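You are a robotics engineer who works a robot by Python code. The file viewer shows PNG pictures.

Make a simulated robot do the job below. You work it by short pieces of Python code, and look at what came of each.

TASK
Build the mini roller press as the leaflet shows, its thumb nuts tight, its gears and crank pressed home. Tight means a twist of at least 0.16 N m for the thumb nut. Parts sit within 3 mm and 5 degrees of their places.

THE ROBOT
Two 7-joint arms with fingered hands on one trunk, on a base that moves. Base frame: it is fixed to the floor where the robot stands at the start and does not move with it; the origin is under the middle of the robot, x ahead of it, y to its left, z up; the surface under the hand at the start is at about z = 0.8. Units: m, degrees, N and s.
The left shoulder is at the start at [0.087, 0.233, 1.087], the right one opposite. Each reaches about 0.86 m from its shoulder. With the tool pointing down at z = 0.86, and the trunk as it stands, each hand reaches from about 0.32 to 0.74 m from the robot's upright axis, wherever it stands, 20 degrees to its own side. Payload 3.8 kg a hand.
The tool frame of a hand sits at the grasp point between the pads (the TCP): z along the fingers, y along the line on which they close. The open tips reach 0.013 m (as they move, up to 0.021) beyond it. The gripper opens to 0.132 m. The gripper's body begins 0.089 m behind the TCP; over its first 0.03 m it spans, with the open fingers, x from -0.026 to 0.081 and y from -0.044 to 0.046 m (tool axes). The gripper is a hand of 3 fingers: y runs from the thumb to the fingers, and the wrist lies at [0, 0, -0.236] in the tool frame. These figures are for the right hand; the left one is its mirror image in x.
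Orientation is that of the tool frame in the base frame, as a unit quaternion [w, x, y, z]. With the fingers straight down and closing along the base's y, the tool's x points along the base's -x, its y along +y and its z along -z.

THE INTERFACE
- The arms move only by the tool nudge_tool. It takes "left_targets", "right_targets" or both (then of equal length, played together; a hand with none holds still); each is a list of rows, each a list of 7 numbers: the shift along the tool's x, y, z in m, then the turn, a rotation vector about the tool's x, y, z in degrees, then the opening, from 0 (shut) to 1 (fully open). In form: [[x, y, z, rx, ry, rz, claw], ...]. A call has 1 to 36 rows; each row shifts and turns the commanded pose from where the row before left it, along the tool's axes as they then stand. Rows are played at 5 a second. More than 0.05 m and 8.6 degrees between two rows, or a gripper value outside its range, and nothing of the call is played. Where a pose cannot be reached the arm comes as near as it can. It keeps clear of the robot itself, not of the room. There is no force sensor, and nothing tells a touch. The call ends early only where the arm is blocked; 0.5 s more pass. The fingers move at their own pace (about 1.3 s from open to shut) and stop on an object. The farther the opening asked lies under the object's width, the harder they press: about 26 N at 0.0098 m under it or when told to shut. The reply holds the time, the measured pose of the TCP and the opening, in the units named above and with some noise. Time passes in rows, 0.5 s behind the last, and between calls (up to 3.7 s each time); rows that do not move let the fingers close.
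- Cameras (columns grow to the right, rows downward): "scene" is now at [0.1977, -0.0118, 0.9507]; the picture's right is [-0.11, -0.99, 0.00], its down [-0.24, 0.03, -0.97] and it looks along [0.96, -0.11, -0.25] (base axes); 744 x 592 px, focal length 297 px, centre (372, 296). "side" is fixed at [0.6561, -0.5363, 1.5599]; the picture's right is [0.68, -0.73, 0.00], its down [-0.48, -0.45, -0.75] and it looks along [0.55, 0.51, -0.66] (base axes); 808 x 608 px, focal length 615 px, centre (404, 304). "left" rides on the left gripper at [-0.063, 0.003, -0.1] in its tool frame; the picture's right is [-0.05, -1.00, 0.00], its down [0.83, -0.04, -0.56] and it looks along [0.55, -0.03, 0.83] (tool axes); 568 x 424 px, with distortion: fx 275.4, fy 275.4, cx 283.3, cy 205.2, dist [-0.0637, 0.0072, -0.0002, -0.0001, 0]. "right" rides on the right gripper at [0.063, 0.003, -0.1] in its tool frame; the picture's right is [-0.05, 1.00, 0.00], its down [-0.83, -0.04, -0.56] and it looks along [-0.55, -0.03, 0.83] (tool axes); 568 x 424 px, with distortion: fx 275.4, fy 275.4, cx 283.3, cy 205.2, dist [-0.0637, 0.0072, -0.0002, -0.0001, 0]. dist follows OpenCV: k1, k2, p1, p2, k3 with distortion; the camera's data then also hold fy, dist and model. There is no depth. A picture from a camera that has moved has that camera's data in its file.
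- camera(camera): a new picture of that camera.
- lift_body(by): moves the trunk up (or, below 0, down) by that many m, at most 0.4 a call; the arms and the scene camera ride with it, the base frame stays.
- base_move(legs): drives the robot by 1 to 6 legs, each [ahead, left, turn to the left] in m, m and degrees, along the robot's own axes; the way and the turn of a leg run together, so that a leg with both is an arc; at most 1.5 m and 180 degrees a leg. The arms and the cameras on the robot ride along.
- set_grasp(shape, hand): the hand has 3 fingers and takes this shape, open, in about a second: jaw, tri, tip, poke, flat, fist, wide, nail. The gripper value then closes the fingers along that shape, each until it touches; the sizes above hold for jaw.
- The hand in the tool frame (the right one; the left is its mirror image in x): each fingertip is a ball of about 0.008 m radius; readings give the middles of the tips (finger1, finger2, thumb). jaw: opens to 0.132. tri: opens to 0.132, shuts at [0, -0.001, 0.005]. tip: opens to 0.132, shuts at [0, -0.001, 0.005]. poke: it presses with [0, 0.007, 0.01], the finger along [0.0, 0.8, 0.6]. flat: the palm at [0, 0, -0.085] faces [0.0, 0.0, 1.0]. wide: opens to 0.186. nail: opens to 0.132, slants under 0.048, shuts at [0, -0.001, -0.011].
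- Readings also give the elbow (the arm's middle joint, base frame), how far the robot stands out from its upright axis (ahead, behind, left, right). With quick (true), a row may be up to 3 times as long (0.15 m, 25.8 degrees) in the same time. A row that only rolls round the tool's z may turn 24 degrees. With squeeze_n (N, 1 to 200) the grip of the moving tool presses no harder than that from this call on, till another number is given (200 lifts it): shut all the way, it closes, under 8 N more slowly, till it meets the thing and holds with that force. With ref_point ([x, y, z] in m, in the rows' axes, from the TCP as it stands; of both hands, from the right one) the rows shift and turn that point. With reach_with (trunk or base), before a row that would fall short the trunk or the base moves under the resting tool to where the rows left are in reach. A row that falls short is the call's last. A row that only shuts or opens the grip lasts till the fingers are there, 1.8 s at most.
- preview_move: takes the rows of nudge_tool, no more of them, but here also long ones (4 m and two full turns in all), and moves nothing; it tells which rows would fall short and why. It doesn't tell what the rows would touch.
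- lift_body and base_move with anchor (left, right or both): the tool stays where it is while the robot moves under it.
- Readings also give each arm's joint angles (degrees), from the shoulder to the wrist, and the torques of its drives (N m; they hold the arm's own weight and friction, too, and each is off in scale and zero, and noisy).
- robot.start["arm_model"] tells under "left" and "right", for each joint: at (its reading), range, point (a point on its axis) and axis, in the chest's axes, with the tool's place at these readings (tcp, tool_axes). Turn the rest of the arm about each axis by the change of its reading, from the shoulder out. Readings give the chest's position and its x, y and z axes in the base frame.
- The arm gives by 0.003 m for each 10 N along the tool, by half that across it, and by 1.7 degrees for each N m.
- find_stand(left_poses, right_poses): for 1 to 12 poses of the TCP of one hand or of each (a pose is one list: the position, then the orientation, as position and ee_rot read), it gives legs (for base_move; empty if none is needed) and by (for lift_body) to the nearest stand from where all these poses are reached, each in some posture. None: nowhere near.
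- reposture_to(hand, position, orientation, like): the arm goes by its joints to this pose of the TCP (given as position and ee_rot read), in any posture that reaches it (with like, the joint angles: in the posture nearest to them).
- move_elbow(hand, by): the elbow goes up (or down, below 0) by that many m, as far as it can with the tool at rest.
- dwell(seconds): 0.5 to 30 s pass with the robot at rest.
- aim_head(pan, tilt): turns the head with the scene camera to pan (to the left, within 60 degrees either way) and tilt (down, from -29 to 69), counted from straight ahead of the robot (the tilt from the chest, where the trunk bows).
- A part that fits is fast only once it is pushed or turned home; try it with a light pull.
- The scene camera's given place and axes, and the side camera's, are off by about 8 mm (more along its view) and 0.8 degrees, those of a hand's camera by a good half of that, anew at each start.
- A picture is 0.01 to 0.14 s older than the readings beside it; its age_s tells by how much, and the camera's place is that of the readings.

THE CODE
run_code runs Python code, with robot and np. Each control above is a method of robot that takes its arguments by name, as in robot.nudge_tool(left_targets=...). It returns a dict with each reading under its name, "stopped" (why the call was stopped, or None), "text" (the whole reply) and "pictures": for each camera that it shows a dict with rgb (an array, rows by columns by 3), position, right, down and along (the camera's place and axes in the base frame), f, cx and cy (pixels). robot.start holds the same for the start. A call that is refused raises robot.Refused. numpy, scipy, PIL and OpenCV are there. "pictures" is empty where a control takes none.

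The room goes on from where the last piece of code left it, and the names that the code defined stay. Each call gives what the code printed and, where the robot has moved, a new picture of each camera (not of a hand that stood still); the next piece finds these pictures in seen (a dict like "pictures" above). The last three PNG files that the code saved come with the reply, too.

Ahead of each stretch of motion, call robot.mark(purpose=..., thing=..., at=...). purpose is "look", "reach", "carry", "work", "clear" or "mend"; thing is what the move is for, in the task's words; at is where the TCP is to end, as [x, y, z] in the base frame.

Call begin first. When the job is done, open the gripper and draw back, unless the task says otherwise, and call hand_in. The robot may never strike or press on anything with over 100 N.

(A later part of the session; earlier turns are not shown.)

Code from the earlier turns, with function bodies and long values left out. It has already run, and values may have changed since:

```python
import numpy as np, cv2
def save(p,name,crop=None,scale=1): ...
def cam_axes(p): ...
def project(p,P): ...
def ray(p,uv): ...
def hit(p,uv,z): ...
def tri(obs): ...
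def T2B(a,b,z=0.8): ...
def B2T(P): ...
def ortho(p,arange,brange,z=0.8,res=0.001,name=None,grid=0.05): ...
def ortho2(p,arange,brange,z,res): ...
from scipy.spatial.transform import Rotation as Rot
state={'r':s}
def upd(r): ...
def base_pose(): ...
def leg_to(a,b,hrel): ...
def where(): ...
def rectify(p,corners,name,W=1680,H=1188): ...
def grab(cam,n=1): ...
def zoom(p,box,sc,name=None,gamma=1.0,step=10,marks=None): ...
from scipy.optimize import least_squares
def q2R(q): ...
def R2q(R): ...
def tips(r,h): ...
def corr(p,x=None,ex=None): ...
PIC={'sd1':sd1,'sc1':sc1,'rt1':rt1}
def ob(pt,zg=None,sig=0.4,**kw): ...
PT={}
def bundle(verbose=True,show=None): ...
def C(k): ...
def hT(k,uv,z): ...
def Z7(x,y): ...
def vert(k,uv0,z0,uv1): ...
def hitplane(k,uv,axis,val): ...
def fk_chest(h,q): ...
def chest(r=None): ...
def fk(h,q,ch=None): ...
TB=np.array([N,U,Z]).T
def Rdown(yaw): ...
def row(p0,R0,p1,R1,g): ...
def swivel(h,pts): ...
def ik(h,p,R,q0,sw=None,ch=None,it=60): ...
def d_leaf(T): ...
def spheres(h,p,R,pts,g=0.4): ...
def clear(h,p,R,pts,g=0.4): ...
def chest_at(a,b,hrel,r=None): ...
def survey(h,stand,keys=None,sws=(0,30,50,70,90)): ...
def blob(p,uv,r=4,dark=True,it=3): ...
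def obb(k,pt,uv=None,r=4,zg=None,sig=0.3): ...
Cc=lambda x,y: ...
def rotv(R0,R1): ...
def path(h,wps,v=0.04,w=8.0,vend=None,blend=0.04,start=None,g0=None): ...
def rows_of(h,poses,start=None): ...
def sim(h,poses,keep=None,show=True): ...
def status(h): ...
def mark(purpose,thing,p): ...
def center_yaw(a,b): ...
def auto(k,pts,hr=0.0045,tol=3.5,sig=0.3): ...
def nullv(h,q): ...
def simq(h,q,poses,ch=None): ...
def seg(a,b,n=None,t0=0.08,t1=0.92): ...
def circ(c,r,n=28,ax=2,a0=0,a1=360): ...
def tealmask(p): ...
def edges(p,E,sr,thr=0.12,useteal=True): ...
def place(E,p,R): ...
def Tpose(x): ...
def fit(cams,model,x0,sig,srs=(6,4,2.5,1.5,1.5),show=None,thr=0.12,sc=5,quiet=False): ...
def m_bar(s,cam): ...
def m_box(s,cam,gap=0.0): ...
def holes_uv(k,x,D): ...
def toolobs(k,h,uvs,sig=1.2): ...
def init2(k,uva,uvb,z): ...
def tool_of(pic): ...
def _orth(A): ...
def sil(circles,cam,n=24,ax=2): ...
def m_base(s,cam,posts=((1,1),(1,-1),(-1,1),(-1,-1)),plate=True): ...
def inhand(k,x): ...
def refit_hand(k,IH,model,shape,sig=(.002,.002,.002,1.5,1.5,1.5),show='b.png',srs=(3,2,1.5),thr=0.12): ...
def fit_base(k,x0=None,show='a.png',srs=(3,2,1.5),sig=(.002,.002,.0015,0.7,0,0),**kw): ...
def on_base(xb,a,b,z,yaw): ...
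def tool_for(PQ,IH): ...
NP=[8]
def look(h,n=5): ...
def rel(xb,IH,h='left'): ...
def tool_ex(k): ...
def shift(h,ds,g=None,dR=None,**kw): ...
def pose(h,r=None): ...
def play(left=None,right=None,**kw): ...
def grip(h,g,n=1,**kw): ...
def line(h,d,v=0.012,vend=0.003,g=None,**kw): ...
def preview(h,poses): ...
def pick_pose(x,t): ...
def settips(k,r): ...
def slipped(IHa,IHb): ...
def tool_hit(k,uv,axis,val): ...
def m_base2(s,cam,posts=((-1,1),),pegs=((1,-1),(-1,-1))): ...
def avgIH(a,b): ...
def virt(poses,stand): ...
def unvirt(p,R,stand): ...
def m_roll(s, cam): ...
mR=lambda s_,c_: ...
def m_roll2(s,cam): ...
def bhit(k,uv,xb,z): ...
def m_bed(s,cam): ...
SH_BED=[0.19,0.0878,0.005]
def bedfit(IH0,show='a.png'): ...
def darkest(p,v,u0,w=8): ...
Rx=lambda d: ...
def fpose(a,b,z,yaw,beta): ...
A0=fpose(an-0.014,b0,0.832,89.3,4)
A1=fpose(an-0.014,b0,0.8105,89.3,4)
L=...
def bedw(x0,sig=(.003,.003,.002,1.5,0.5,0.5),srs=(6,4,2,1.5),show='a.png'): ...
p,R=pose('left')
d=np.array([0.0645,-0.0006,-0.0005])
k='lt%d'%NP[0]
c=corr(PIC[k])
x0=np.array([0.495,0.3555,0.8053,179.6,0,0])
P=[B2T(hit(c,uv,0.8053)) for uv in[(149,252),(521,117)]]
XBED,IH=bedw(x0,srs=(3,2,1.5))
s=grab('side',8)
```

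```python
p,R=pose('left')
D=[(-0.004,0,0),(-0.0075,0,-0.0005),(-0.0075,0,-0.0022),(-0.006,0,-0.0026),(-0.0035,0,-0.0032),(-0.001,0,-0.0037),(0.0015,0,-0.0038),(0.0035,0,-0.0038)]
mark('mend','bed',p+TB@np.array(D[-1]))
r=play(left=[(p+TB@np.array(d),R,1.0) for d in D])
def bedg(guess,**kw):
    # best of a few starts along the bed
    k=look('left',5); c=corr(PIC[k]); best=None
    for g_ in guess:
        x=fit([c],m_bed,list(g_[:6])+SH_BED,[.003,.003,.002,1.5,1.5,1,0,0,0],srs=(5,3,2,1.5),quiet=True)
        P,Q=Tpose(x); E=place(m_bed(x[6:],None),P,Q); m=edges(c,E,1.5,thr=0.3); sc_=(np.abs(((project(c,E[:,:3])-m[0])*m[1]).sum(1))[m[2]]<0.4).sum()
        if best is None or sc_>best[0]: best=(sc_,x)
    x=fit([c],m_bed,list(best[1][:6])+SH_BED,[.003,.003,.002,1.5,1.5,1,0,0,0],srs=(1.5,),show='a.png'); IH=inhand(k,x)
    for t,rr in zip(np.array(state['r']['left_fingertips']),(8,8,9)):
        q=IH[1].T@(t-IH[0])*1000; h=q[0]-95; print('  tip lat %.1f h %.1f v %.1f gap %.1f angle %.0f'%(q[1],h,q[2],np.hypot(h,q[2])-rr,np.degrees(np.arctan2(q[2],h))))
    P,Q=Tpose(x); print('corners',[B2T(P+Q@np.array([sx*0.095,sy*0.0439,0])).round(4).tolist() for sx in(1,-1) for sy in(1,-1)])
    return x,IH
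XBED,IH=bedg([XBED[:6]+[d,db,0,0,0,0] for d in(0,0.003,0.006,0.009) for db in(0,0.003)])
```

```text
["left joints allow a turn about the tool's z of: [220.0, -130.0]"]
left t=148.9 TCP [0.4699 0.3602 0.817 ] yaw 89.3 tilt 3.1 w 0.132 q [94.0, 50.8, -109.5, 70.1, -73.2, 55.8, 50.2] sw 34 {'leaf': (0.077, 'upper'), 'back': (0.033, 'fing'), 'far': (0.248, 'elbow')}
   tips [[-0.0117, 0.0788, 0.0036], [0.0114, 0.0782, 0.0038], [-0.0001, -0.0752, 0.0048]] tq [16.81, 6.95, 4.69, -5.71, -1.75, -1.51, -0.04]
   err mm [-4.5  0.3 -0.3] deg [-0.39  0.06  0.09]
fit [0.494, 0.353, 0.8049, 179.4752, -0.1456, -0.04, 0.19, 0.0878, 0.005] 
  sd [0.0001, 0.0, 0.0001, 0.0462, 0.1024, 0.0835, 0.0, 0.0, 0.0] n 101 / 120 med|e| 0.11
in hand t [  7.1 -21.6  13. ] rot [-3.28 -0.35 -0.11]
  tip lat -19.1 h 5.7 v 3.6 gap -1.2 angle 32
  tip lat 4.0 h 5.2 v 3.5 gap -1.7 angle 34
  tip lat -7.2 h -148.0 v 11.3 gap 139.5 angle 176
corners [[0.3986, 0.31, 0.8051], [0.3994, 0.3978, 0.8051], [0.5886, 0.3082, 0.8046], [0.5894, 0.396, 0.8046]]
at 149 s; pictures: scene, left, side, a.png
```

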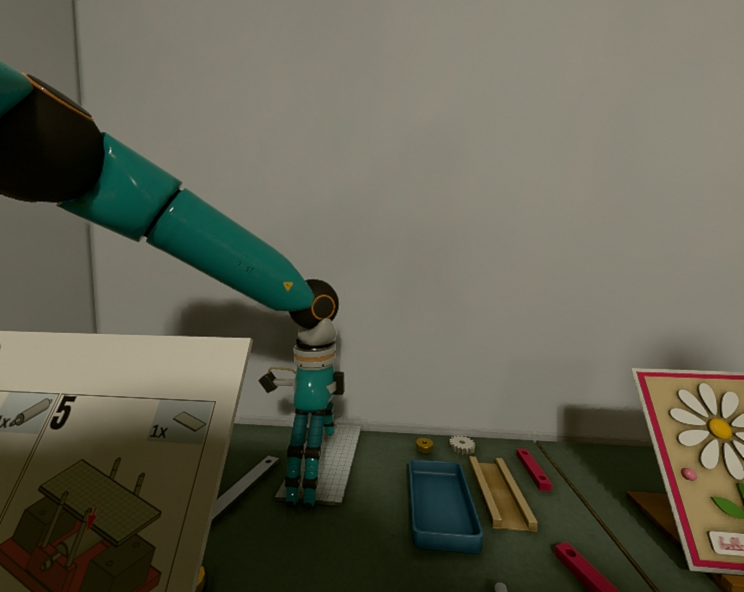

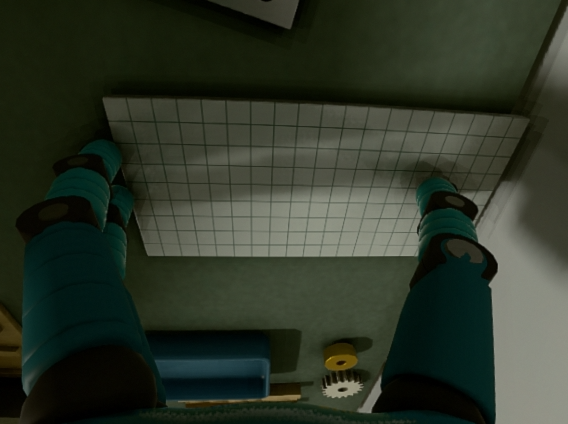

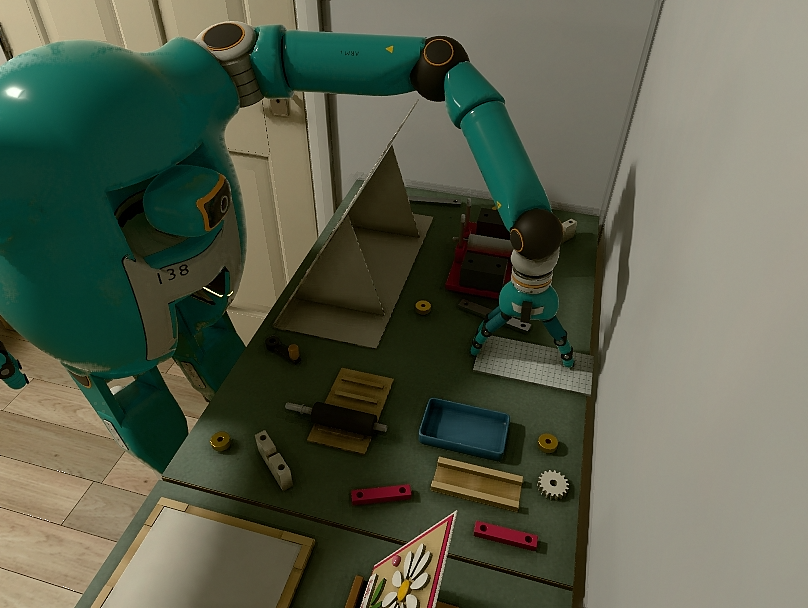

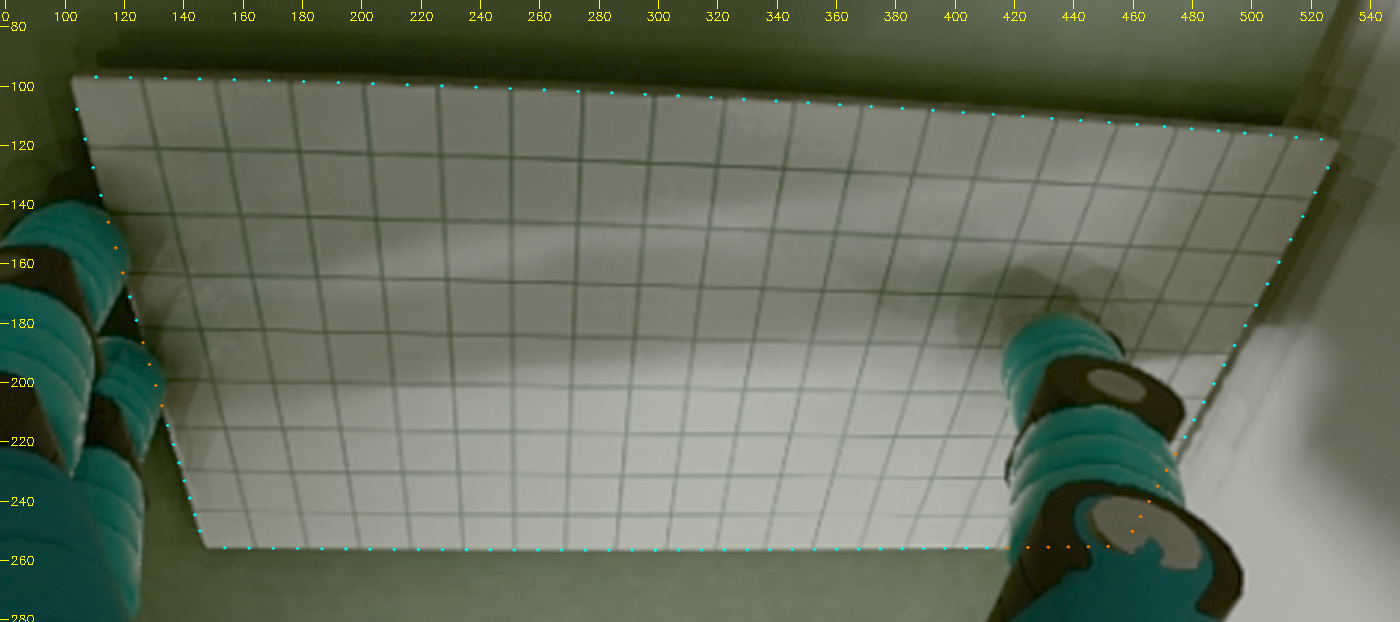

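```python
p,R=pose('left'); ft=np.array([0,0.0784,0.0037]); Cb=p+R@ft
L=[]
for s_ in (0.05,0.14,0.26,0.39,0.52,0.65,0.78,0.89,0.96,1.0):
    R1=R@Rx(24*s_); L.append((Cb+TB@np.array([-0.001*s_,0,0.0006*s_**2])-R1@ft,R1,1.0))
q,w_=sim('left',L)
mark('work','bed',L[-1][0])
r=play(left=L)
XBED,IH=bedg([XBED[:6]+[d,db,dz,0,0,0] for d in(-0.002,0.002) for db in(-0.002,0.002) for dz in(0,0.002)])
```

```text
sim left 10 rows; q [ 104.   58. -121.  100. -118.   45.   98.] sw 40 maxdq 7 {'leaf': (0.079, 'upper', 0), 'back': (0.031, 'fing', 0), 'far': (0.221, 'elbow', 9)}
["left joints allow a turn about the tool's z of: [280.0, -80.0]"]
left t=151.4 TCP [0.4559 0.3594 0.8462] yaw 89.5 tilt 26.5 w 0.1316 q [104.0, 58.3, -121.0, 100.9, -117.5, 44.9, 98.3] sw 40 {'leaf': (0.095, 'fore'), 'back': (0.053, 'fing'), 'far': (0.219, 'elbow')}
   tips [[-0.0117, 0.0745, 0.0043], [0.0121, 0.0743, 0.0049], [-0.0001, -0.0752, 0.0048]] tq [16.69, 5.73, 5.63, -8.75, -2.52, 0.75, -0.13]
   err mm [-4.9 -1.4 -2.1] deg [-0.62  0.13 -0.02]
fit [0.4931, 0.3516, 0.8072, 179.8107, -0.5785, -0.1178, 0.19, 0.0878, 0.005] 
  sd [0.0001, 0.0001, 0.0001, 0.0519, 0.1029, 0.1392, 0.0, 0.0, 0.0] n 111 / 120 med|e| 0.13
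in hand t [  6.7 -15.6  52.9] rot [-27.2   -0.67  -0.43]
  tip lat -19.4 h 7.1 v 1.9 gap -0.6 angle 15
  tip lat 4.4 h 6.9 v 1.7 gap -0.9 angle 14
  tip lat -7.1 h -126.1 v 70.0 gap 135.2 angle 151
corners [[0.3979, 0.308, 0.8081], [0.3982, 0.3958, 0.8083], [0.5879, 0.3073, 0.8062], [0.5882, 0.3951, 0.8064]]
at 151 s; pictures: scene, left, side, a.png
```

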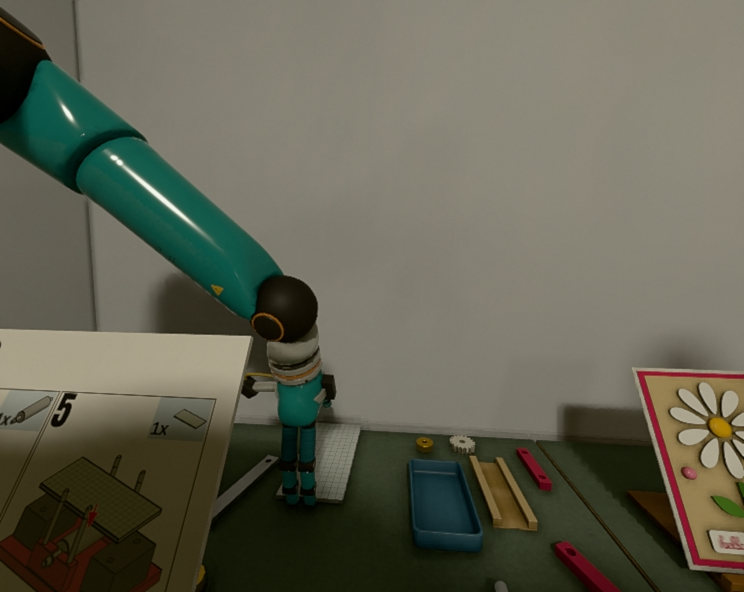

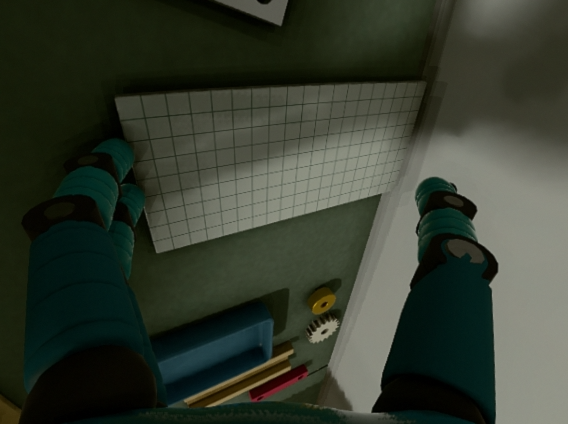

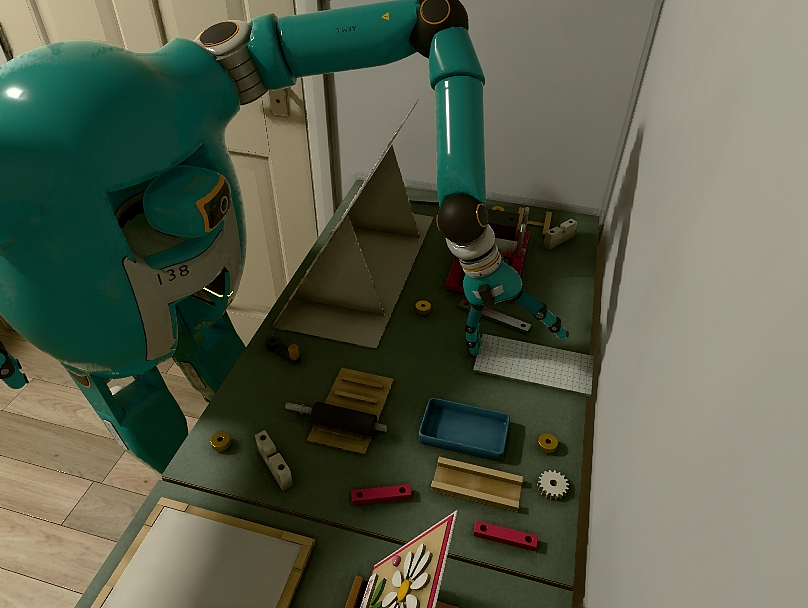

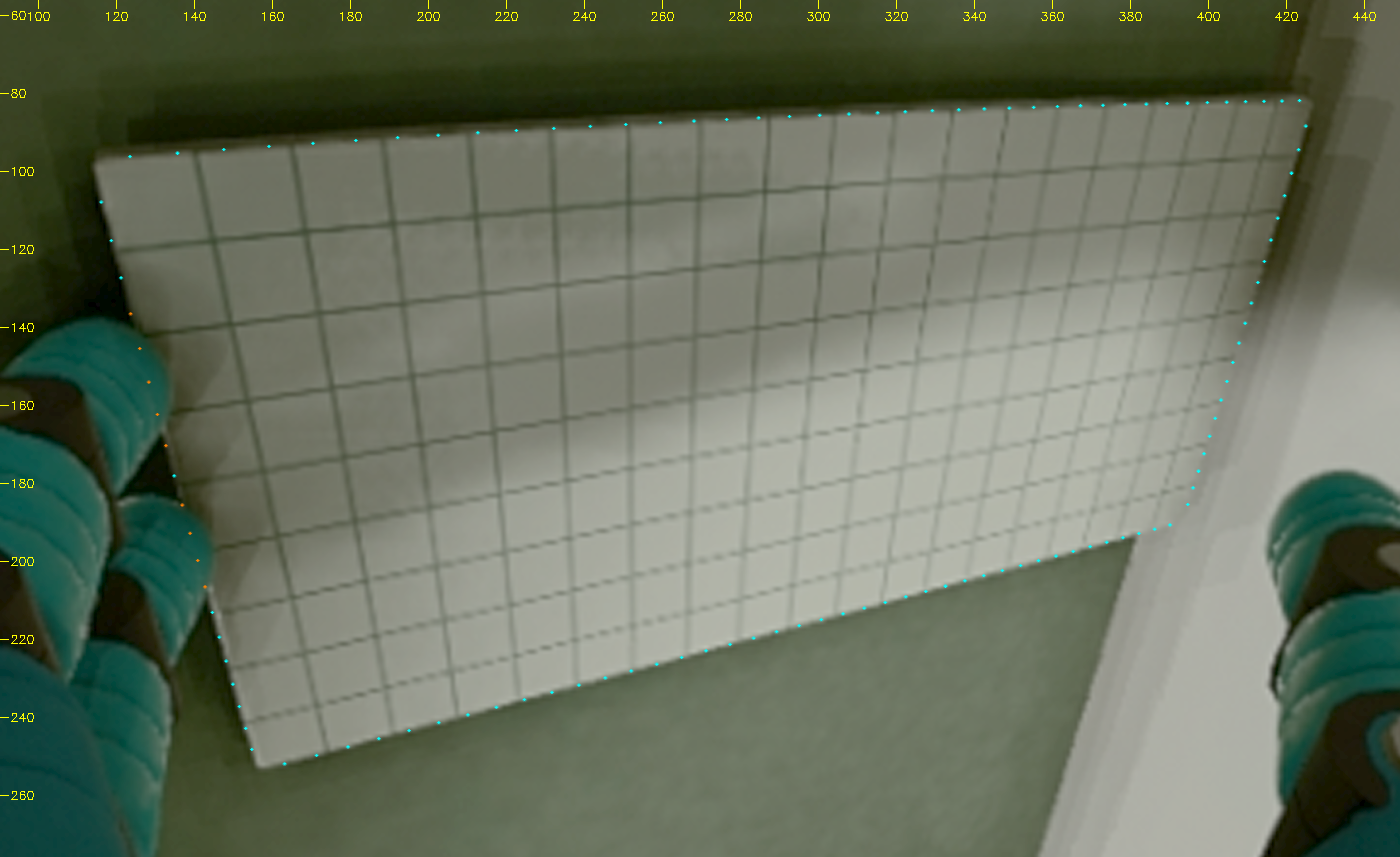

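```python
ks=[k for k in PIC if k.startswith('lt')][-14:]
for k in ks: print(k,B2T(tool_of(PIC[k])[0]).round(3),end='; ')
print()
print([k for k in PT if 'tie' in k], [B2T(PT[k]).round(4) for k in PT if 'tie' in k])
c=corr(PIC[ks[-5]])
for uv in[(445,47),(434,8),(470,0),(336,0)]: print(uv,B2T(hit(c,uv,0.807)).round(4))
SH_TIE=[0.132,0.018,0.112,0.0046]
xt=fit([corr(PIC['lt41']),corr(PIC[ks[-5]])],m_bar,[0.41,0.4515,0.807,-15,0,0]+SH_TIE,[.004,.004,.002,2,0,0,.004,.002,0,.001],srs=(8,6,4,2,1.5),show='a.png')
```

```text
lt53 [0.443 0.356 0.83 ]; lt54 [0.443 0.356 0.83 ]; lt55 [0.443 0.356 0.83 ]; lt56 [0.443 0.353 0.814]; lt57 [0.443 0.354 0.814]; lt58 [0.443 0.352 0.814]; lt59 [0.443 0.353 0.818]; lt60 [0.443 0.354 0.829]; lt61 [0.443 0.354 0.829]; lt62 [0.407 0.364 0.821]; lt63 [0.471 0.36  0.821]; lt64 [0.471 0.36  0.821]; lt65 [0.472 0.36  0.817]; lt66 [0.456 0.359 0.848]; 
['tie1a', 'tie1b', 'tie2b'] [array([0.3562, 0.4657, 0.8075]), array([0.4645, 0.4366, 0.8076]), array([0.2654, 0.8045, 0.8075])]
(445, 47) [0.4733 0.4248 0.807 ]
(434, 8) [0.4642 0.4375 0.807 ]
(470, 0) [0.4778 0.4414 0.807 ]
(336, 0) [0.4263 0.4371 0.807 ]
fit [0.4113, 0.4518, 0.8057, -15.1494, 0.0, 0.0, 0.1362, 0.0202, 0.112, 0.0046] 
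  sd [0.0001, 0.0001, 0.0001, 0.0448, 0.0, 0.0, 0.0002, 0.0001, 0.0, 0.0] n 141 / 288 med|e| 0.08
at 151 s; pictures: a.png
```

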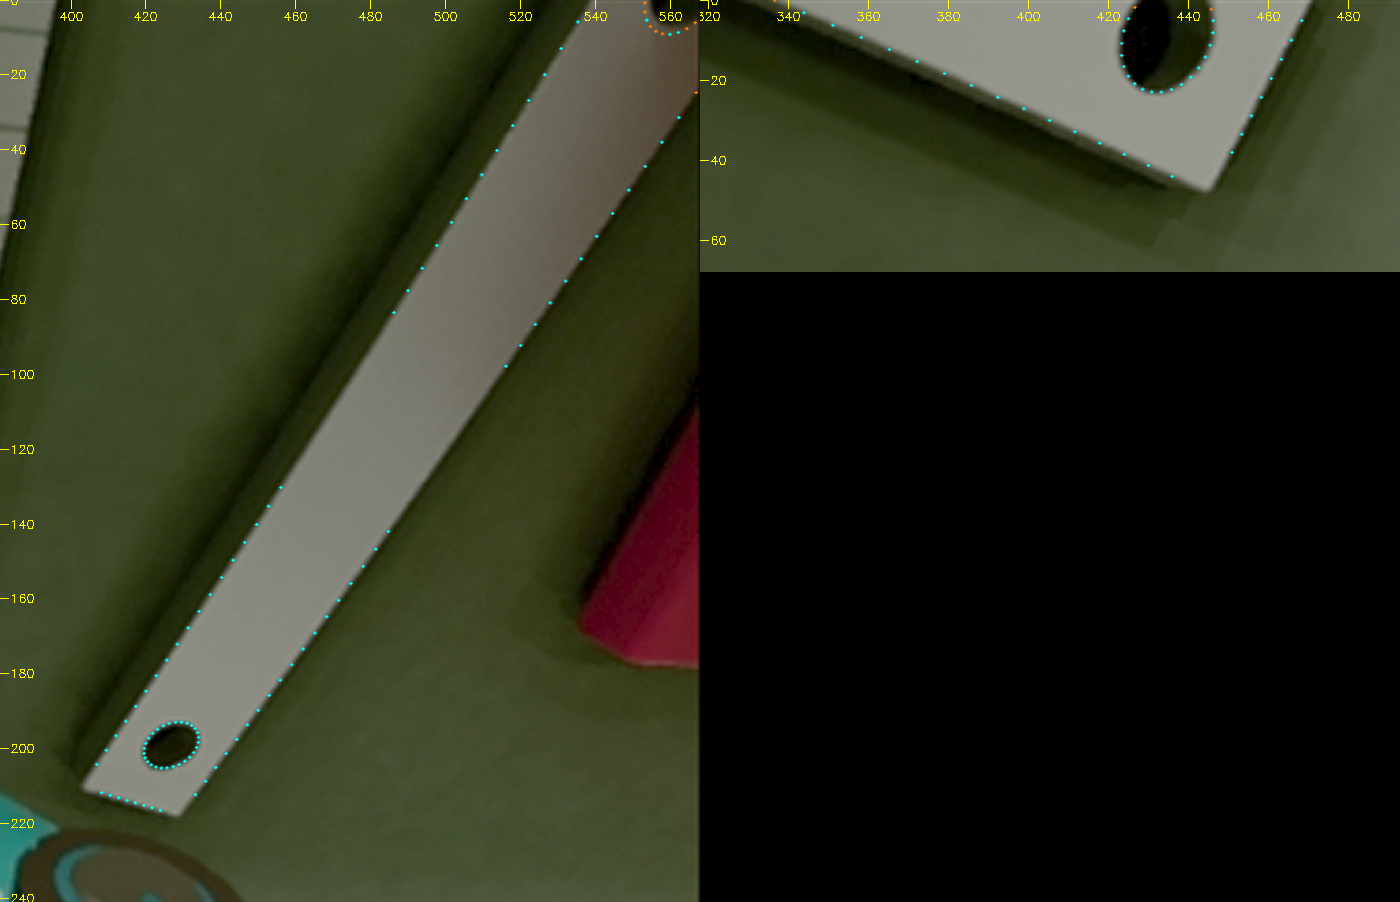

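```python
XT1=xt.copy()
Pc=np.array([0.5882,0.3951,0.8062])
def R2(d): d=np.radians(d); return np.array([[np.cos(d),-np.sin(d)],[np.sin(d),np.cos(d)]])
tc=[xt[:2]+R2(xt[3])@np.array([sx*0.068,sy*0.0101]) for sx,sy in((1,-1),(1,1),(-1,-1),(-1,1))]
for psi in(24,26,28,30,32):
    Rr=R2(-psi-0.2); ctr=Pc[:2]+Rr@np.array([-0.095,-0.0439])
    print(psi,'ctr',ctr.round(4),'near+b corner',(Pc[:2]+Rr@np.array([-0.19,0])).round(4),'tie corners in bed frame',[(Rr.T@(t-ctr)*1000).round(0).tolist() for t in tc])
p,R=pose('left'); ft=np.array([0,0.0744,0.0046])
def swing(p,R,psi,lift,roll):
    Cb=p+R@ft; P0=T2B(*Pc)
    Rl=Rot.from_rotvec(TB[:,1]*np.radians(lift)).as_matrix(); Rs=Rot.from_euler('z',-psi,degrees=True).as_matrix()
    C1=P0+Rs@Rl@(Cb-P0); R1=Rs@R@Rx(roll); return C1-R1@ft,R1
L=[]
for ps,li,ro in [(0,0.3,1),(0,0.9,2.5),(0,1.7,4),(0.3,2.6,5.5),(1.2,3.4,6.5),(2.7,3.9,7),(4.7,4.0,7),(7,4,7),(9.3,4,7),(11.3,4,7),(12.6,4,7),(13,4,7)]:
    L.append(swing(p,R,ps,li,ro)+(1.0,))
print(B2T(L[-1][0]+L[-1][1]@ft))
sim('left',L+[swing(p,R,ps,4,7)+(1.0,) for ps in(18,24,30)])
```

```text
24 ctr [0.4836 0.394 ] near+b corner [0.4149 0.473 ] tie corners in bed frame [[-21.0, 24.0], [-24.0, 44.0], [-155.0, 2.0], [-158.0, 22.0]]
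26 ctr [0.4836 0.3977] near+b corner [0.4177 0.479 ] tie corners in bed frame [[-20.0, 20.0], [-24.0, 40.0], [-154.0, -6.0], [-157.0, 14.0]]
28 ctr [0.4837 0.4013] near+b corner [0.4208 0.4849] tie corners in bed frame [[-19.0, 16.0], [-24.0, 36.0], [-152.0, -15.0], [-156.0, 5.0]]
30 ctr [0.484  0.4049] near+b corner [0.424  0.4907] tie corners in bed frame [[-18.0, 12.0], [-23.0, 31.0], [-149.0, -23.0], [-155.0, -4.0]]
32 ctr [0.4844 0.4086] near+b corner [0.4274 0.4963] tie corners in bed frame [[-17.0, 8.0], [-23.0, 27.0], [-147.0, -32.0], [-153.0, -13.0]]
[0.38889643 0.40466426 0.8238126 ]
sim left 15 rows; q [ 110.   76. -135.  108. -134.   18.   76.] sw 46 maxdq 9 {'leaf': (0.076, 'fore', 7), 'back': (0.054, 'fing', 0), 'far': (0.131, 'elbow', 14)}
at 151 s; pictures: none, as the robot has not moved
```

```python
p0_,R0_=p.copy(),R.copy()
L=[swing(p0_,R0_,ps,li,ro)+(1.0,) for ps,li,ro in [(0,0.3,0.5),(0,0.9,1),(0,1.7,1.5),(0.3,2.6,2),(1.2,3.4,2),(2.7,3.9,2),(4.7,4.1,2),(7,4.1,2),(9.3,4.1,2),(11.3,4.1,2),(12.6,4.1,2),(13,4.1,2)]]
mark('carry','bed',L[-1][0])
r=play(left=L)
def bed_guess(IH):
    p,R=pose('left'); P=B2T(p+R@IH[0]); e=Rot.from_matrix(TB.T@R@IH[1]).as_euler('ZYX',degrees=True); return np.r_[P,e]
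def bed_at(psi,lift):
    Rl=Rot.from_rotvec(TB[:,1]*np.radians(lift)).as_matrix(); Rs=Rot.from_euler('z',-psi,degrees=True).as_matrix(); P,Q=Tpose(XBED0); P0=T2B(*Pc)
    return np.r_[B2T(P0+Rs@Rl@(P-P0)),Rot.from_matrix(TB.T@Rs@Rl@Q).as_euler('ZYX',degrees=True)]
XBED0=XBED.copy()
XBED,IH=bedg([bed_at(13,4.1)+[d,db,dz,0,0,0] for d in(-0.0015,0.0015) for db in(-0.002,0.002) for dz in(-0.002,0.001)])
```

```text
["left joints allow a turn about the tool's z of: [280.0, -100.0]"]
left t=154.2 TCP [0.4501 0.3911 0.8616] yaw 76.5 tilt 28.7 w 0.1318 q [106.4, 67.2, -125.5, 107.0, -123.9, 36.8, 88.0] sw 41 {'leaf': (0.091, 'fore'), 'back': (0.061, 'fing'), 'far': (0.174, 'elbow')}
   tips [[-0.0117, 0.0745, 0.0043], [0.0121, 0.0743, 0.0049], [-0.0001, -0.0752, 0.0048]] tq [16.73, 4.7, 7.32, -7.97, -2.32, 0.52, -0.23]
   err mm [-0.1  1.1 -2.2] deg [ 0.07 -0.57 -0.06]
fit [0.4859, 0.3755, 0.812, 166.4278, -4.5639, 0.214, 0.19, 0.0878, 0.005] 
  sd [0.0001, 0.0001, 0.0002, 0.0497, 0.093, 0.1861, 0.0, 0.0, 0.0] n 109 / 120 med|e| 0.13
in hand t [ 8.4 -9.4 61.6] rot [11.89  0.21 -0.05]
  tip lat -19.9 h 6.6 v 2.3 gap -1.0 angle 19
  tip lat 3.9 h 6.1 v 1.8 gap -1.7 angle 16
  tip lat -8.3 h -119.1 v 83.6 gap 136.5 angle 145
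corners [[0.3836, 0.355, 0.8197], [0.4042, 0.4404, 0.8194], [0.5677, 0.3106, 0.8046], [0.5883, 0.396, 0.8042]]
at 154 s; pictures: scene, left, side, a.png
```

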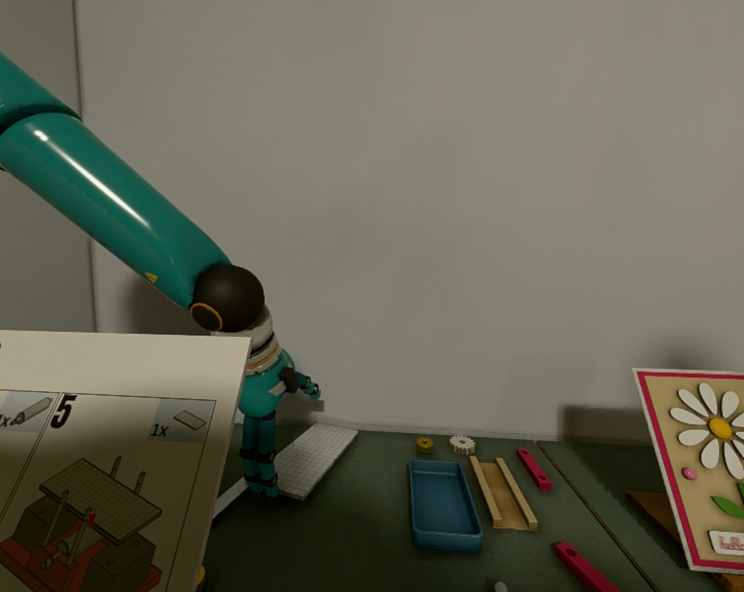

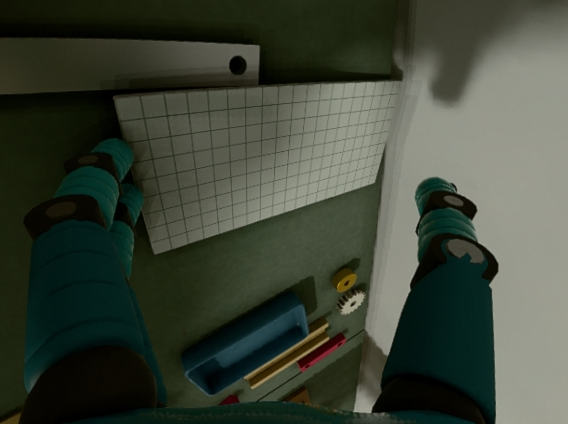

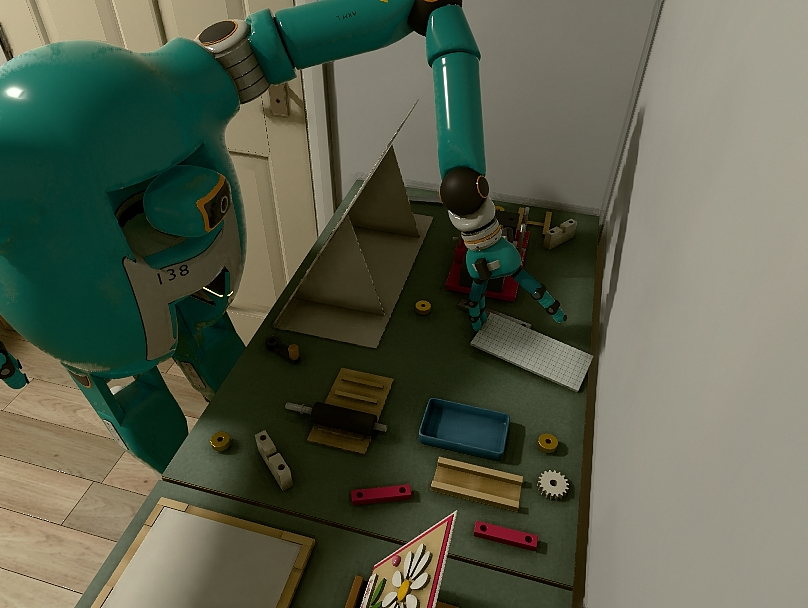

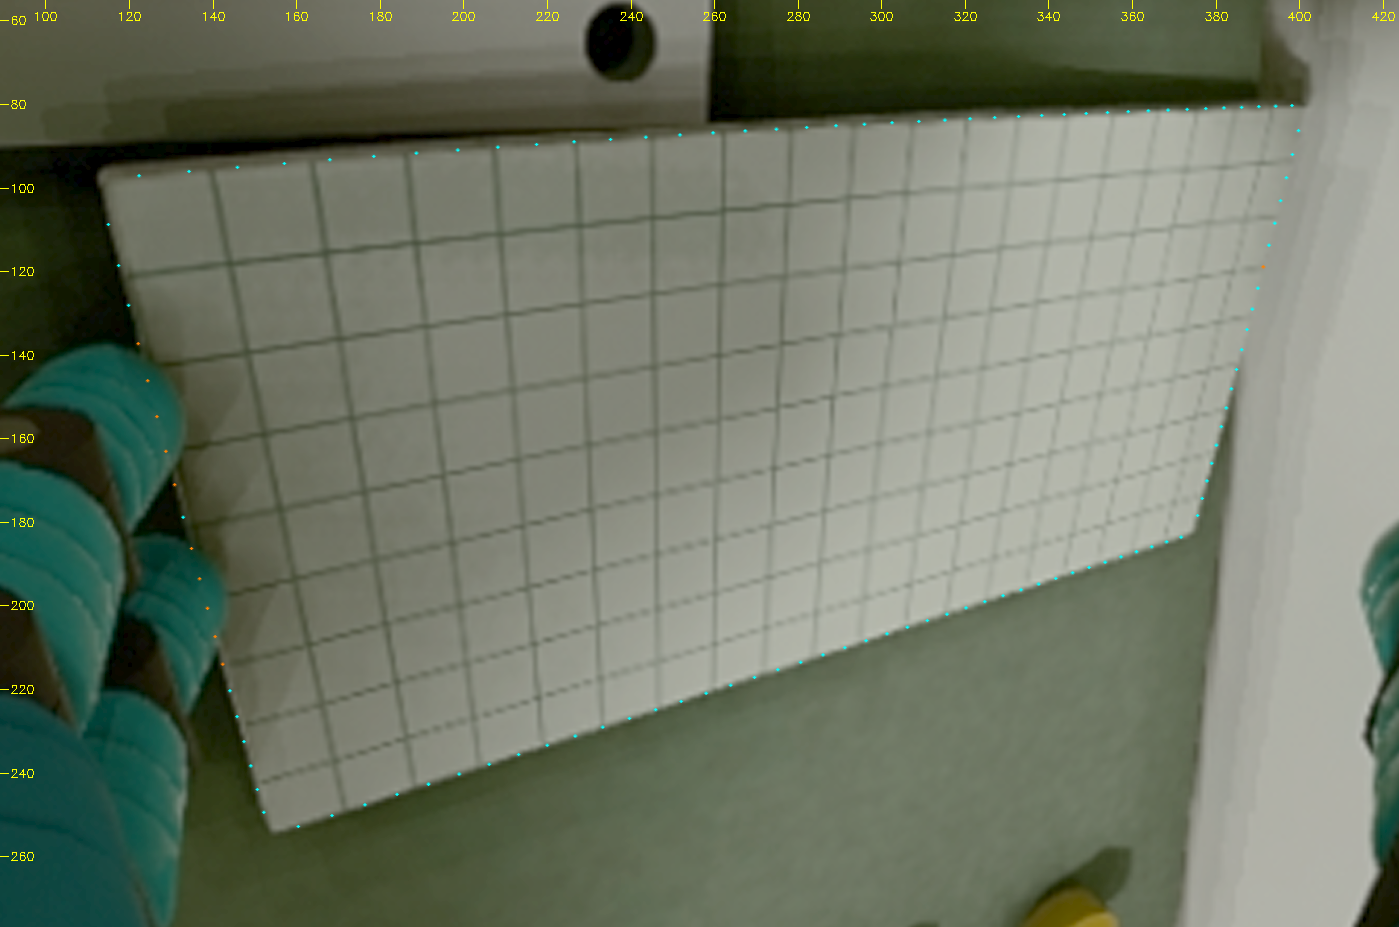

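```python
ref=swing(p0_,R0_,13,4.1,2)
L=[swing(p0_,R0_,ps,li,ro)+(1.0,) for ps,li,ro in [(13.8,4.1,4),(15.5,4.1,7),(18,4.1,10),(20.8,4.1,11),(23.6,4.1,11),(26.2,4.1,11),(28.4,4.0,11),(30,3.8,11),(30.8,3.3,11),(31,2.8,11),(31,2.5,11)]]
sim('left',L)
mark('carry','bed',L[-1][0])
rows=rows_of('left',L,start=ref)
r=upd(robot.nudge_tool(left_targets=rows)); status('left')
XBED,IH=bedg([bed_at(31.3,2.6)+[d,db,dz,0,0,0] for d in(-0.0015,0.0015) for db in(-0.002,0.002) for dz in(-0.002,0.0005)])
```

```text
sim left 11 rows; q [ 103.   80. -129.  110. -147.   19.   82.] sw 42 maxdq 8 {'leaf': (0.062, 'fore', 3), 'back': (0.064, 'fing', 0), 'far': (0.108, 'elbow', 8)}
left t=156.9 TCP [0.4563 0.44   0.8684] yaw 58.2 tilt 38.3 w 0.1313 q [94.8, 82.6, -118.0, 109.7, -141.7, 22.3, 73.2] sw 37 {'leaf': (0.061, 'fore'), 'back': (0.069, 'fing'), 'far': (0.095, 'elbow')}
   tips [[-0.0117, 0.0745, 0.0043], [0.0121, 0.0743, 0.0049], [-0.0001, -0.0752, 0.0048]] tq [10.06, 3.17, 6.08, -1.39, -0.31, -0.1, 0.04]
fit [0.4879, 0.4017, 0.8064, 150.3982, -1.7746, 4.1189, 0.19, 0.0878, 0.005] 
  sd [0.0001, 0.0003, 0.0005, 0.112, 0.1715, 0.4138, 0.0, 0.0, 0.0] n 57 / 120 med|e| 0.58
in hand t [15.6  1.9 76.1] rot [ 4.86  2.11 -4.52]
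  tip lat -30.0 h 5.8 v 10.4 gap 3.9 angle 61
  tip lat -6.2 h 6.0 v 8.2 gap 2.2 angle 54
  tip lat -6.9 h -108.4 v 105.1 gap 142.0 angle 136
corners [[0.3838, 0.4105, 0.8125], [0.4269, 0.4868, 0.8062], [0.5489, 0.3167, 0.8066], [0.592, 0.393, 0.8003]]
at 157 s; pictures: scene, left, side, a.png
```

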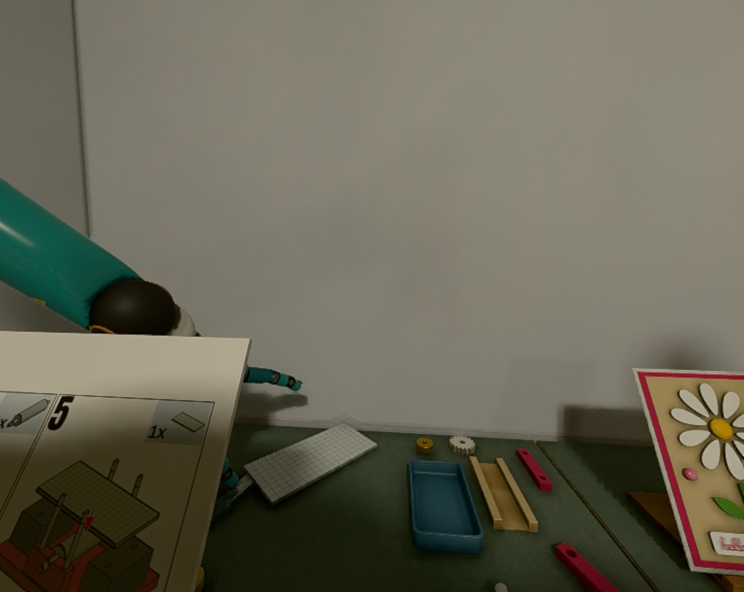

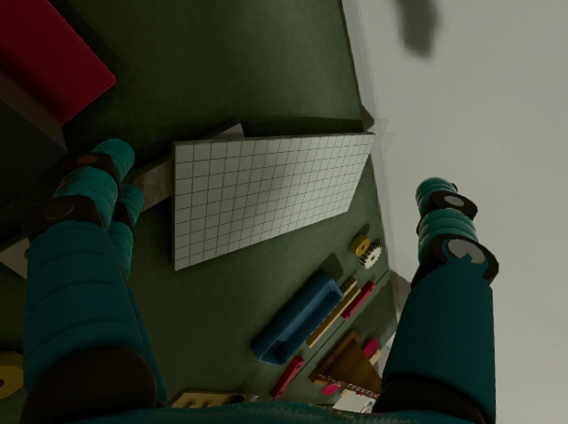

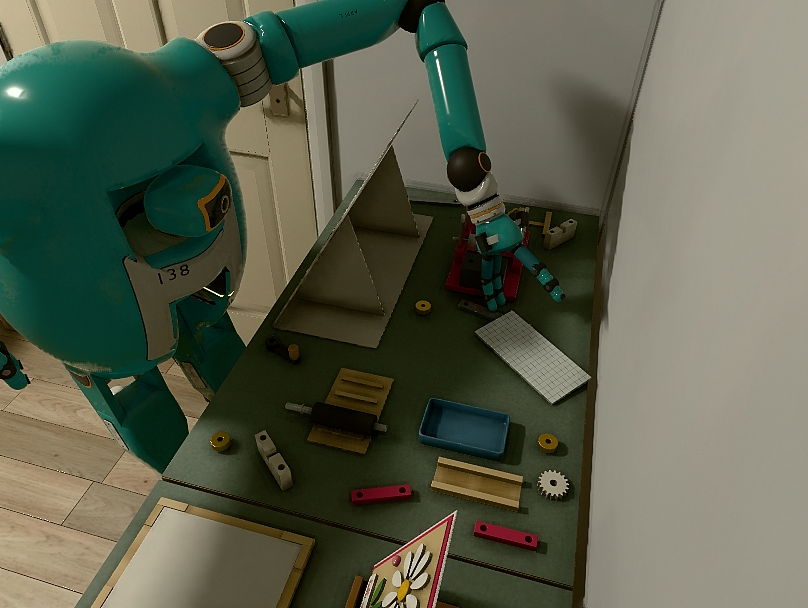

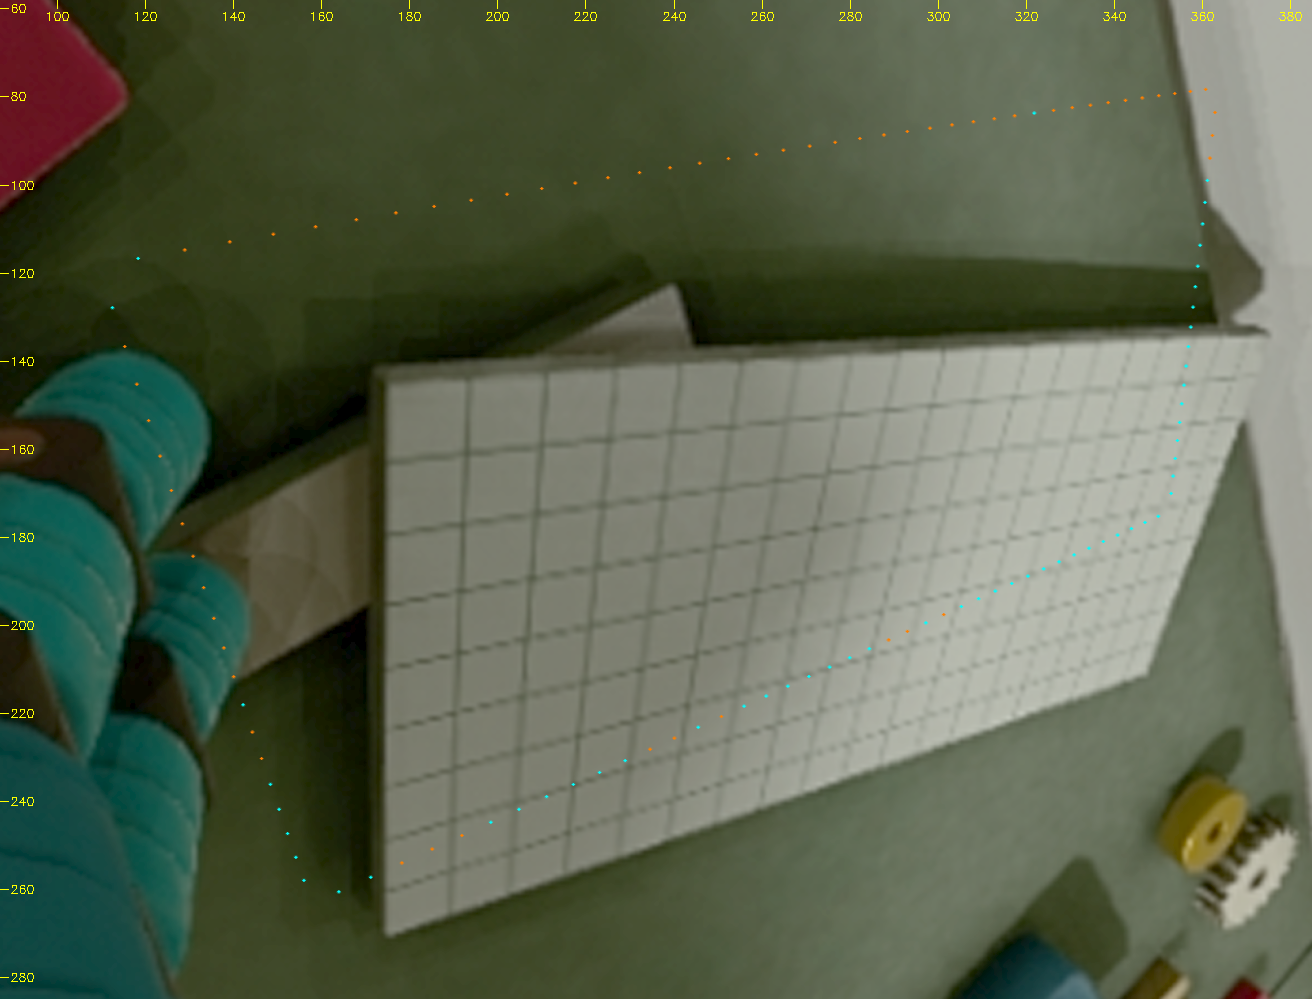

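```python
k='lt%d'%NP[0]; c=corr(PIC[k])
uvs=np.array([(175,144),(175,270),(375,134),(347,211)],float); Pm=np.array([(0.095,-0.0439,0),(0.095,0.0439,0),(-0.095,-0.0439,0),(-0.095,0.0439,0)])
def res(x):
    P,Q=Tpose(x); return (project(c,P+Pm@Q.T)-uvs).ravel()
so=least_squares(res,[0.49,0.37,0.808,143,-2,0],x_scale=[.001]*3+[1]*3); print(so.x.round(4),so.fun.round(1))
XBED,IH=bedg([so.x])
s=grab('scene',8); sd=grab('side',8); k='lt%d'%NP[0]
x2=fit([corr(PIC[k]),corr(s)],m_bed,list(XBED[:6])+SH_BED,[.002,.002,.002,1,1,1,0,0,0],srs=(2.5,1.5),show='b.png')
P,Q=Tpose(XBED); print('edge middles',[B2T(P+Q@np.array([0,sy*0.0439,0])).round(4).tolist() for sy in(1,-1)])
xt=fit([corr(PIC[k])],m_bar,XT1,[.003,.003,0,2,0,0,0,0,0,0],srs=(3,2,1.5),show='c.png')
print('tie corners in bed frame',[((Q.T@(T2B(*t,0.806)-P))*1000).round(0).tolist() for t in tc])
```

```text
[  0.4853   0.3657   0.8089 140.098   -1.3613  -2.5031] [ 0.   0.   0.  -0.   0.  -0.2 -0.1  0.2]
fit [0.485, 0.3664, 0.8098, 140.2315, -1.5096, -3.1624, 0.19, 0.0878, 0.005] 
  sd [0.0001, 0.0002, 0.0002, 0.0571, 0.0847, 0.1424, 0.0, 0.0, 0.0] n 120 / 120 med|e| 0.09
in hand t [ 47.2 -12.9  83.2] rot [5.32 3.41 8.08]
  tip lat -41.6 h 29.9 v 2.3 gap 22.0 angle 4
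  tip lat -18.1 h 25.9 v 3.2 gap 18.1 angle 7
  tip lat -51.5 h -85.8 v 97.6 gap 120.9 angle 131
corners [[0.384, 0.3935, 0.8099], [0.4401, 0.4608, 0.8148], [0.53, 0.272, 0.8049], [0.5861, 0.3393, 0.8098]]
fit [0.4849, 0.3678, 0.8115, 140.2008, -1.7728, -4.0255, 0.19, 0.0878, 0.005] 
  sd [0.0001, 0.0001, 0.0001, 0.048, 0.05, 0.0761, 0.0, 0.0, 0.0] n 239 / 240 med|e| 0.18
edge middles [[0.457, 0.3328, 0.8074], [0.5131, 0.4001, 0.8123]]
fit [0.4114, 0.4514, 0.8057, -15.0256, 0.0, 0.0, 0.1362, 0.0202, 0.112, 0.0046] 
  sd [0.0001, 0.0001, 0.0, 0.1031, 0.0, 0.0, 0.0, 0.0, 0.0, 0.0] n 59 / 144 med|e| 0.47
tie corners in bed frame [[45.0, -37.0, -7.0], [54.0, -56.0, -8.0], [169.0, 19.0, -7.0], [177.0, 1.0, -8.0]]
at 157 s; pictures: a.png, b.png, c.png
```

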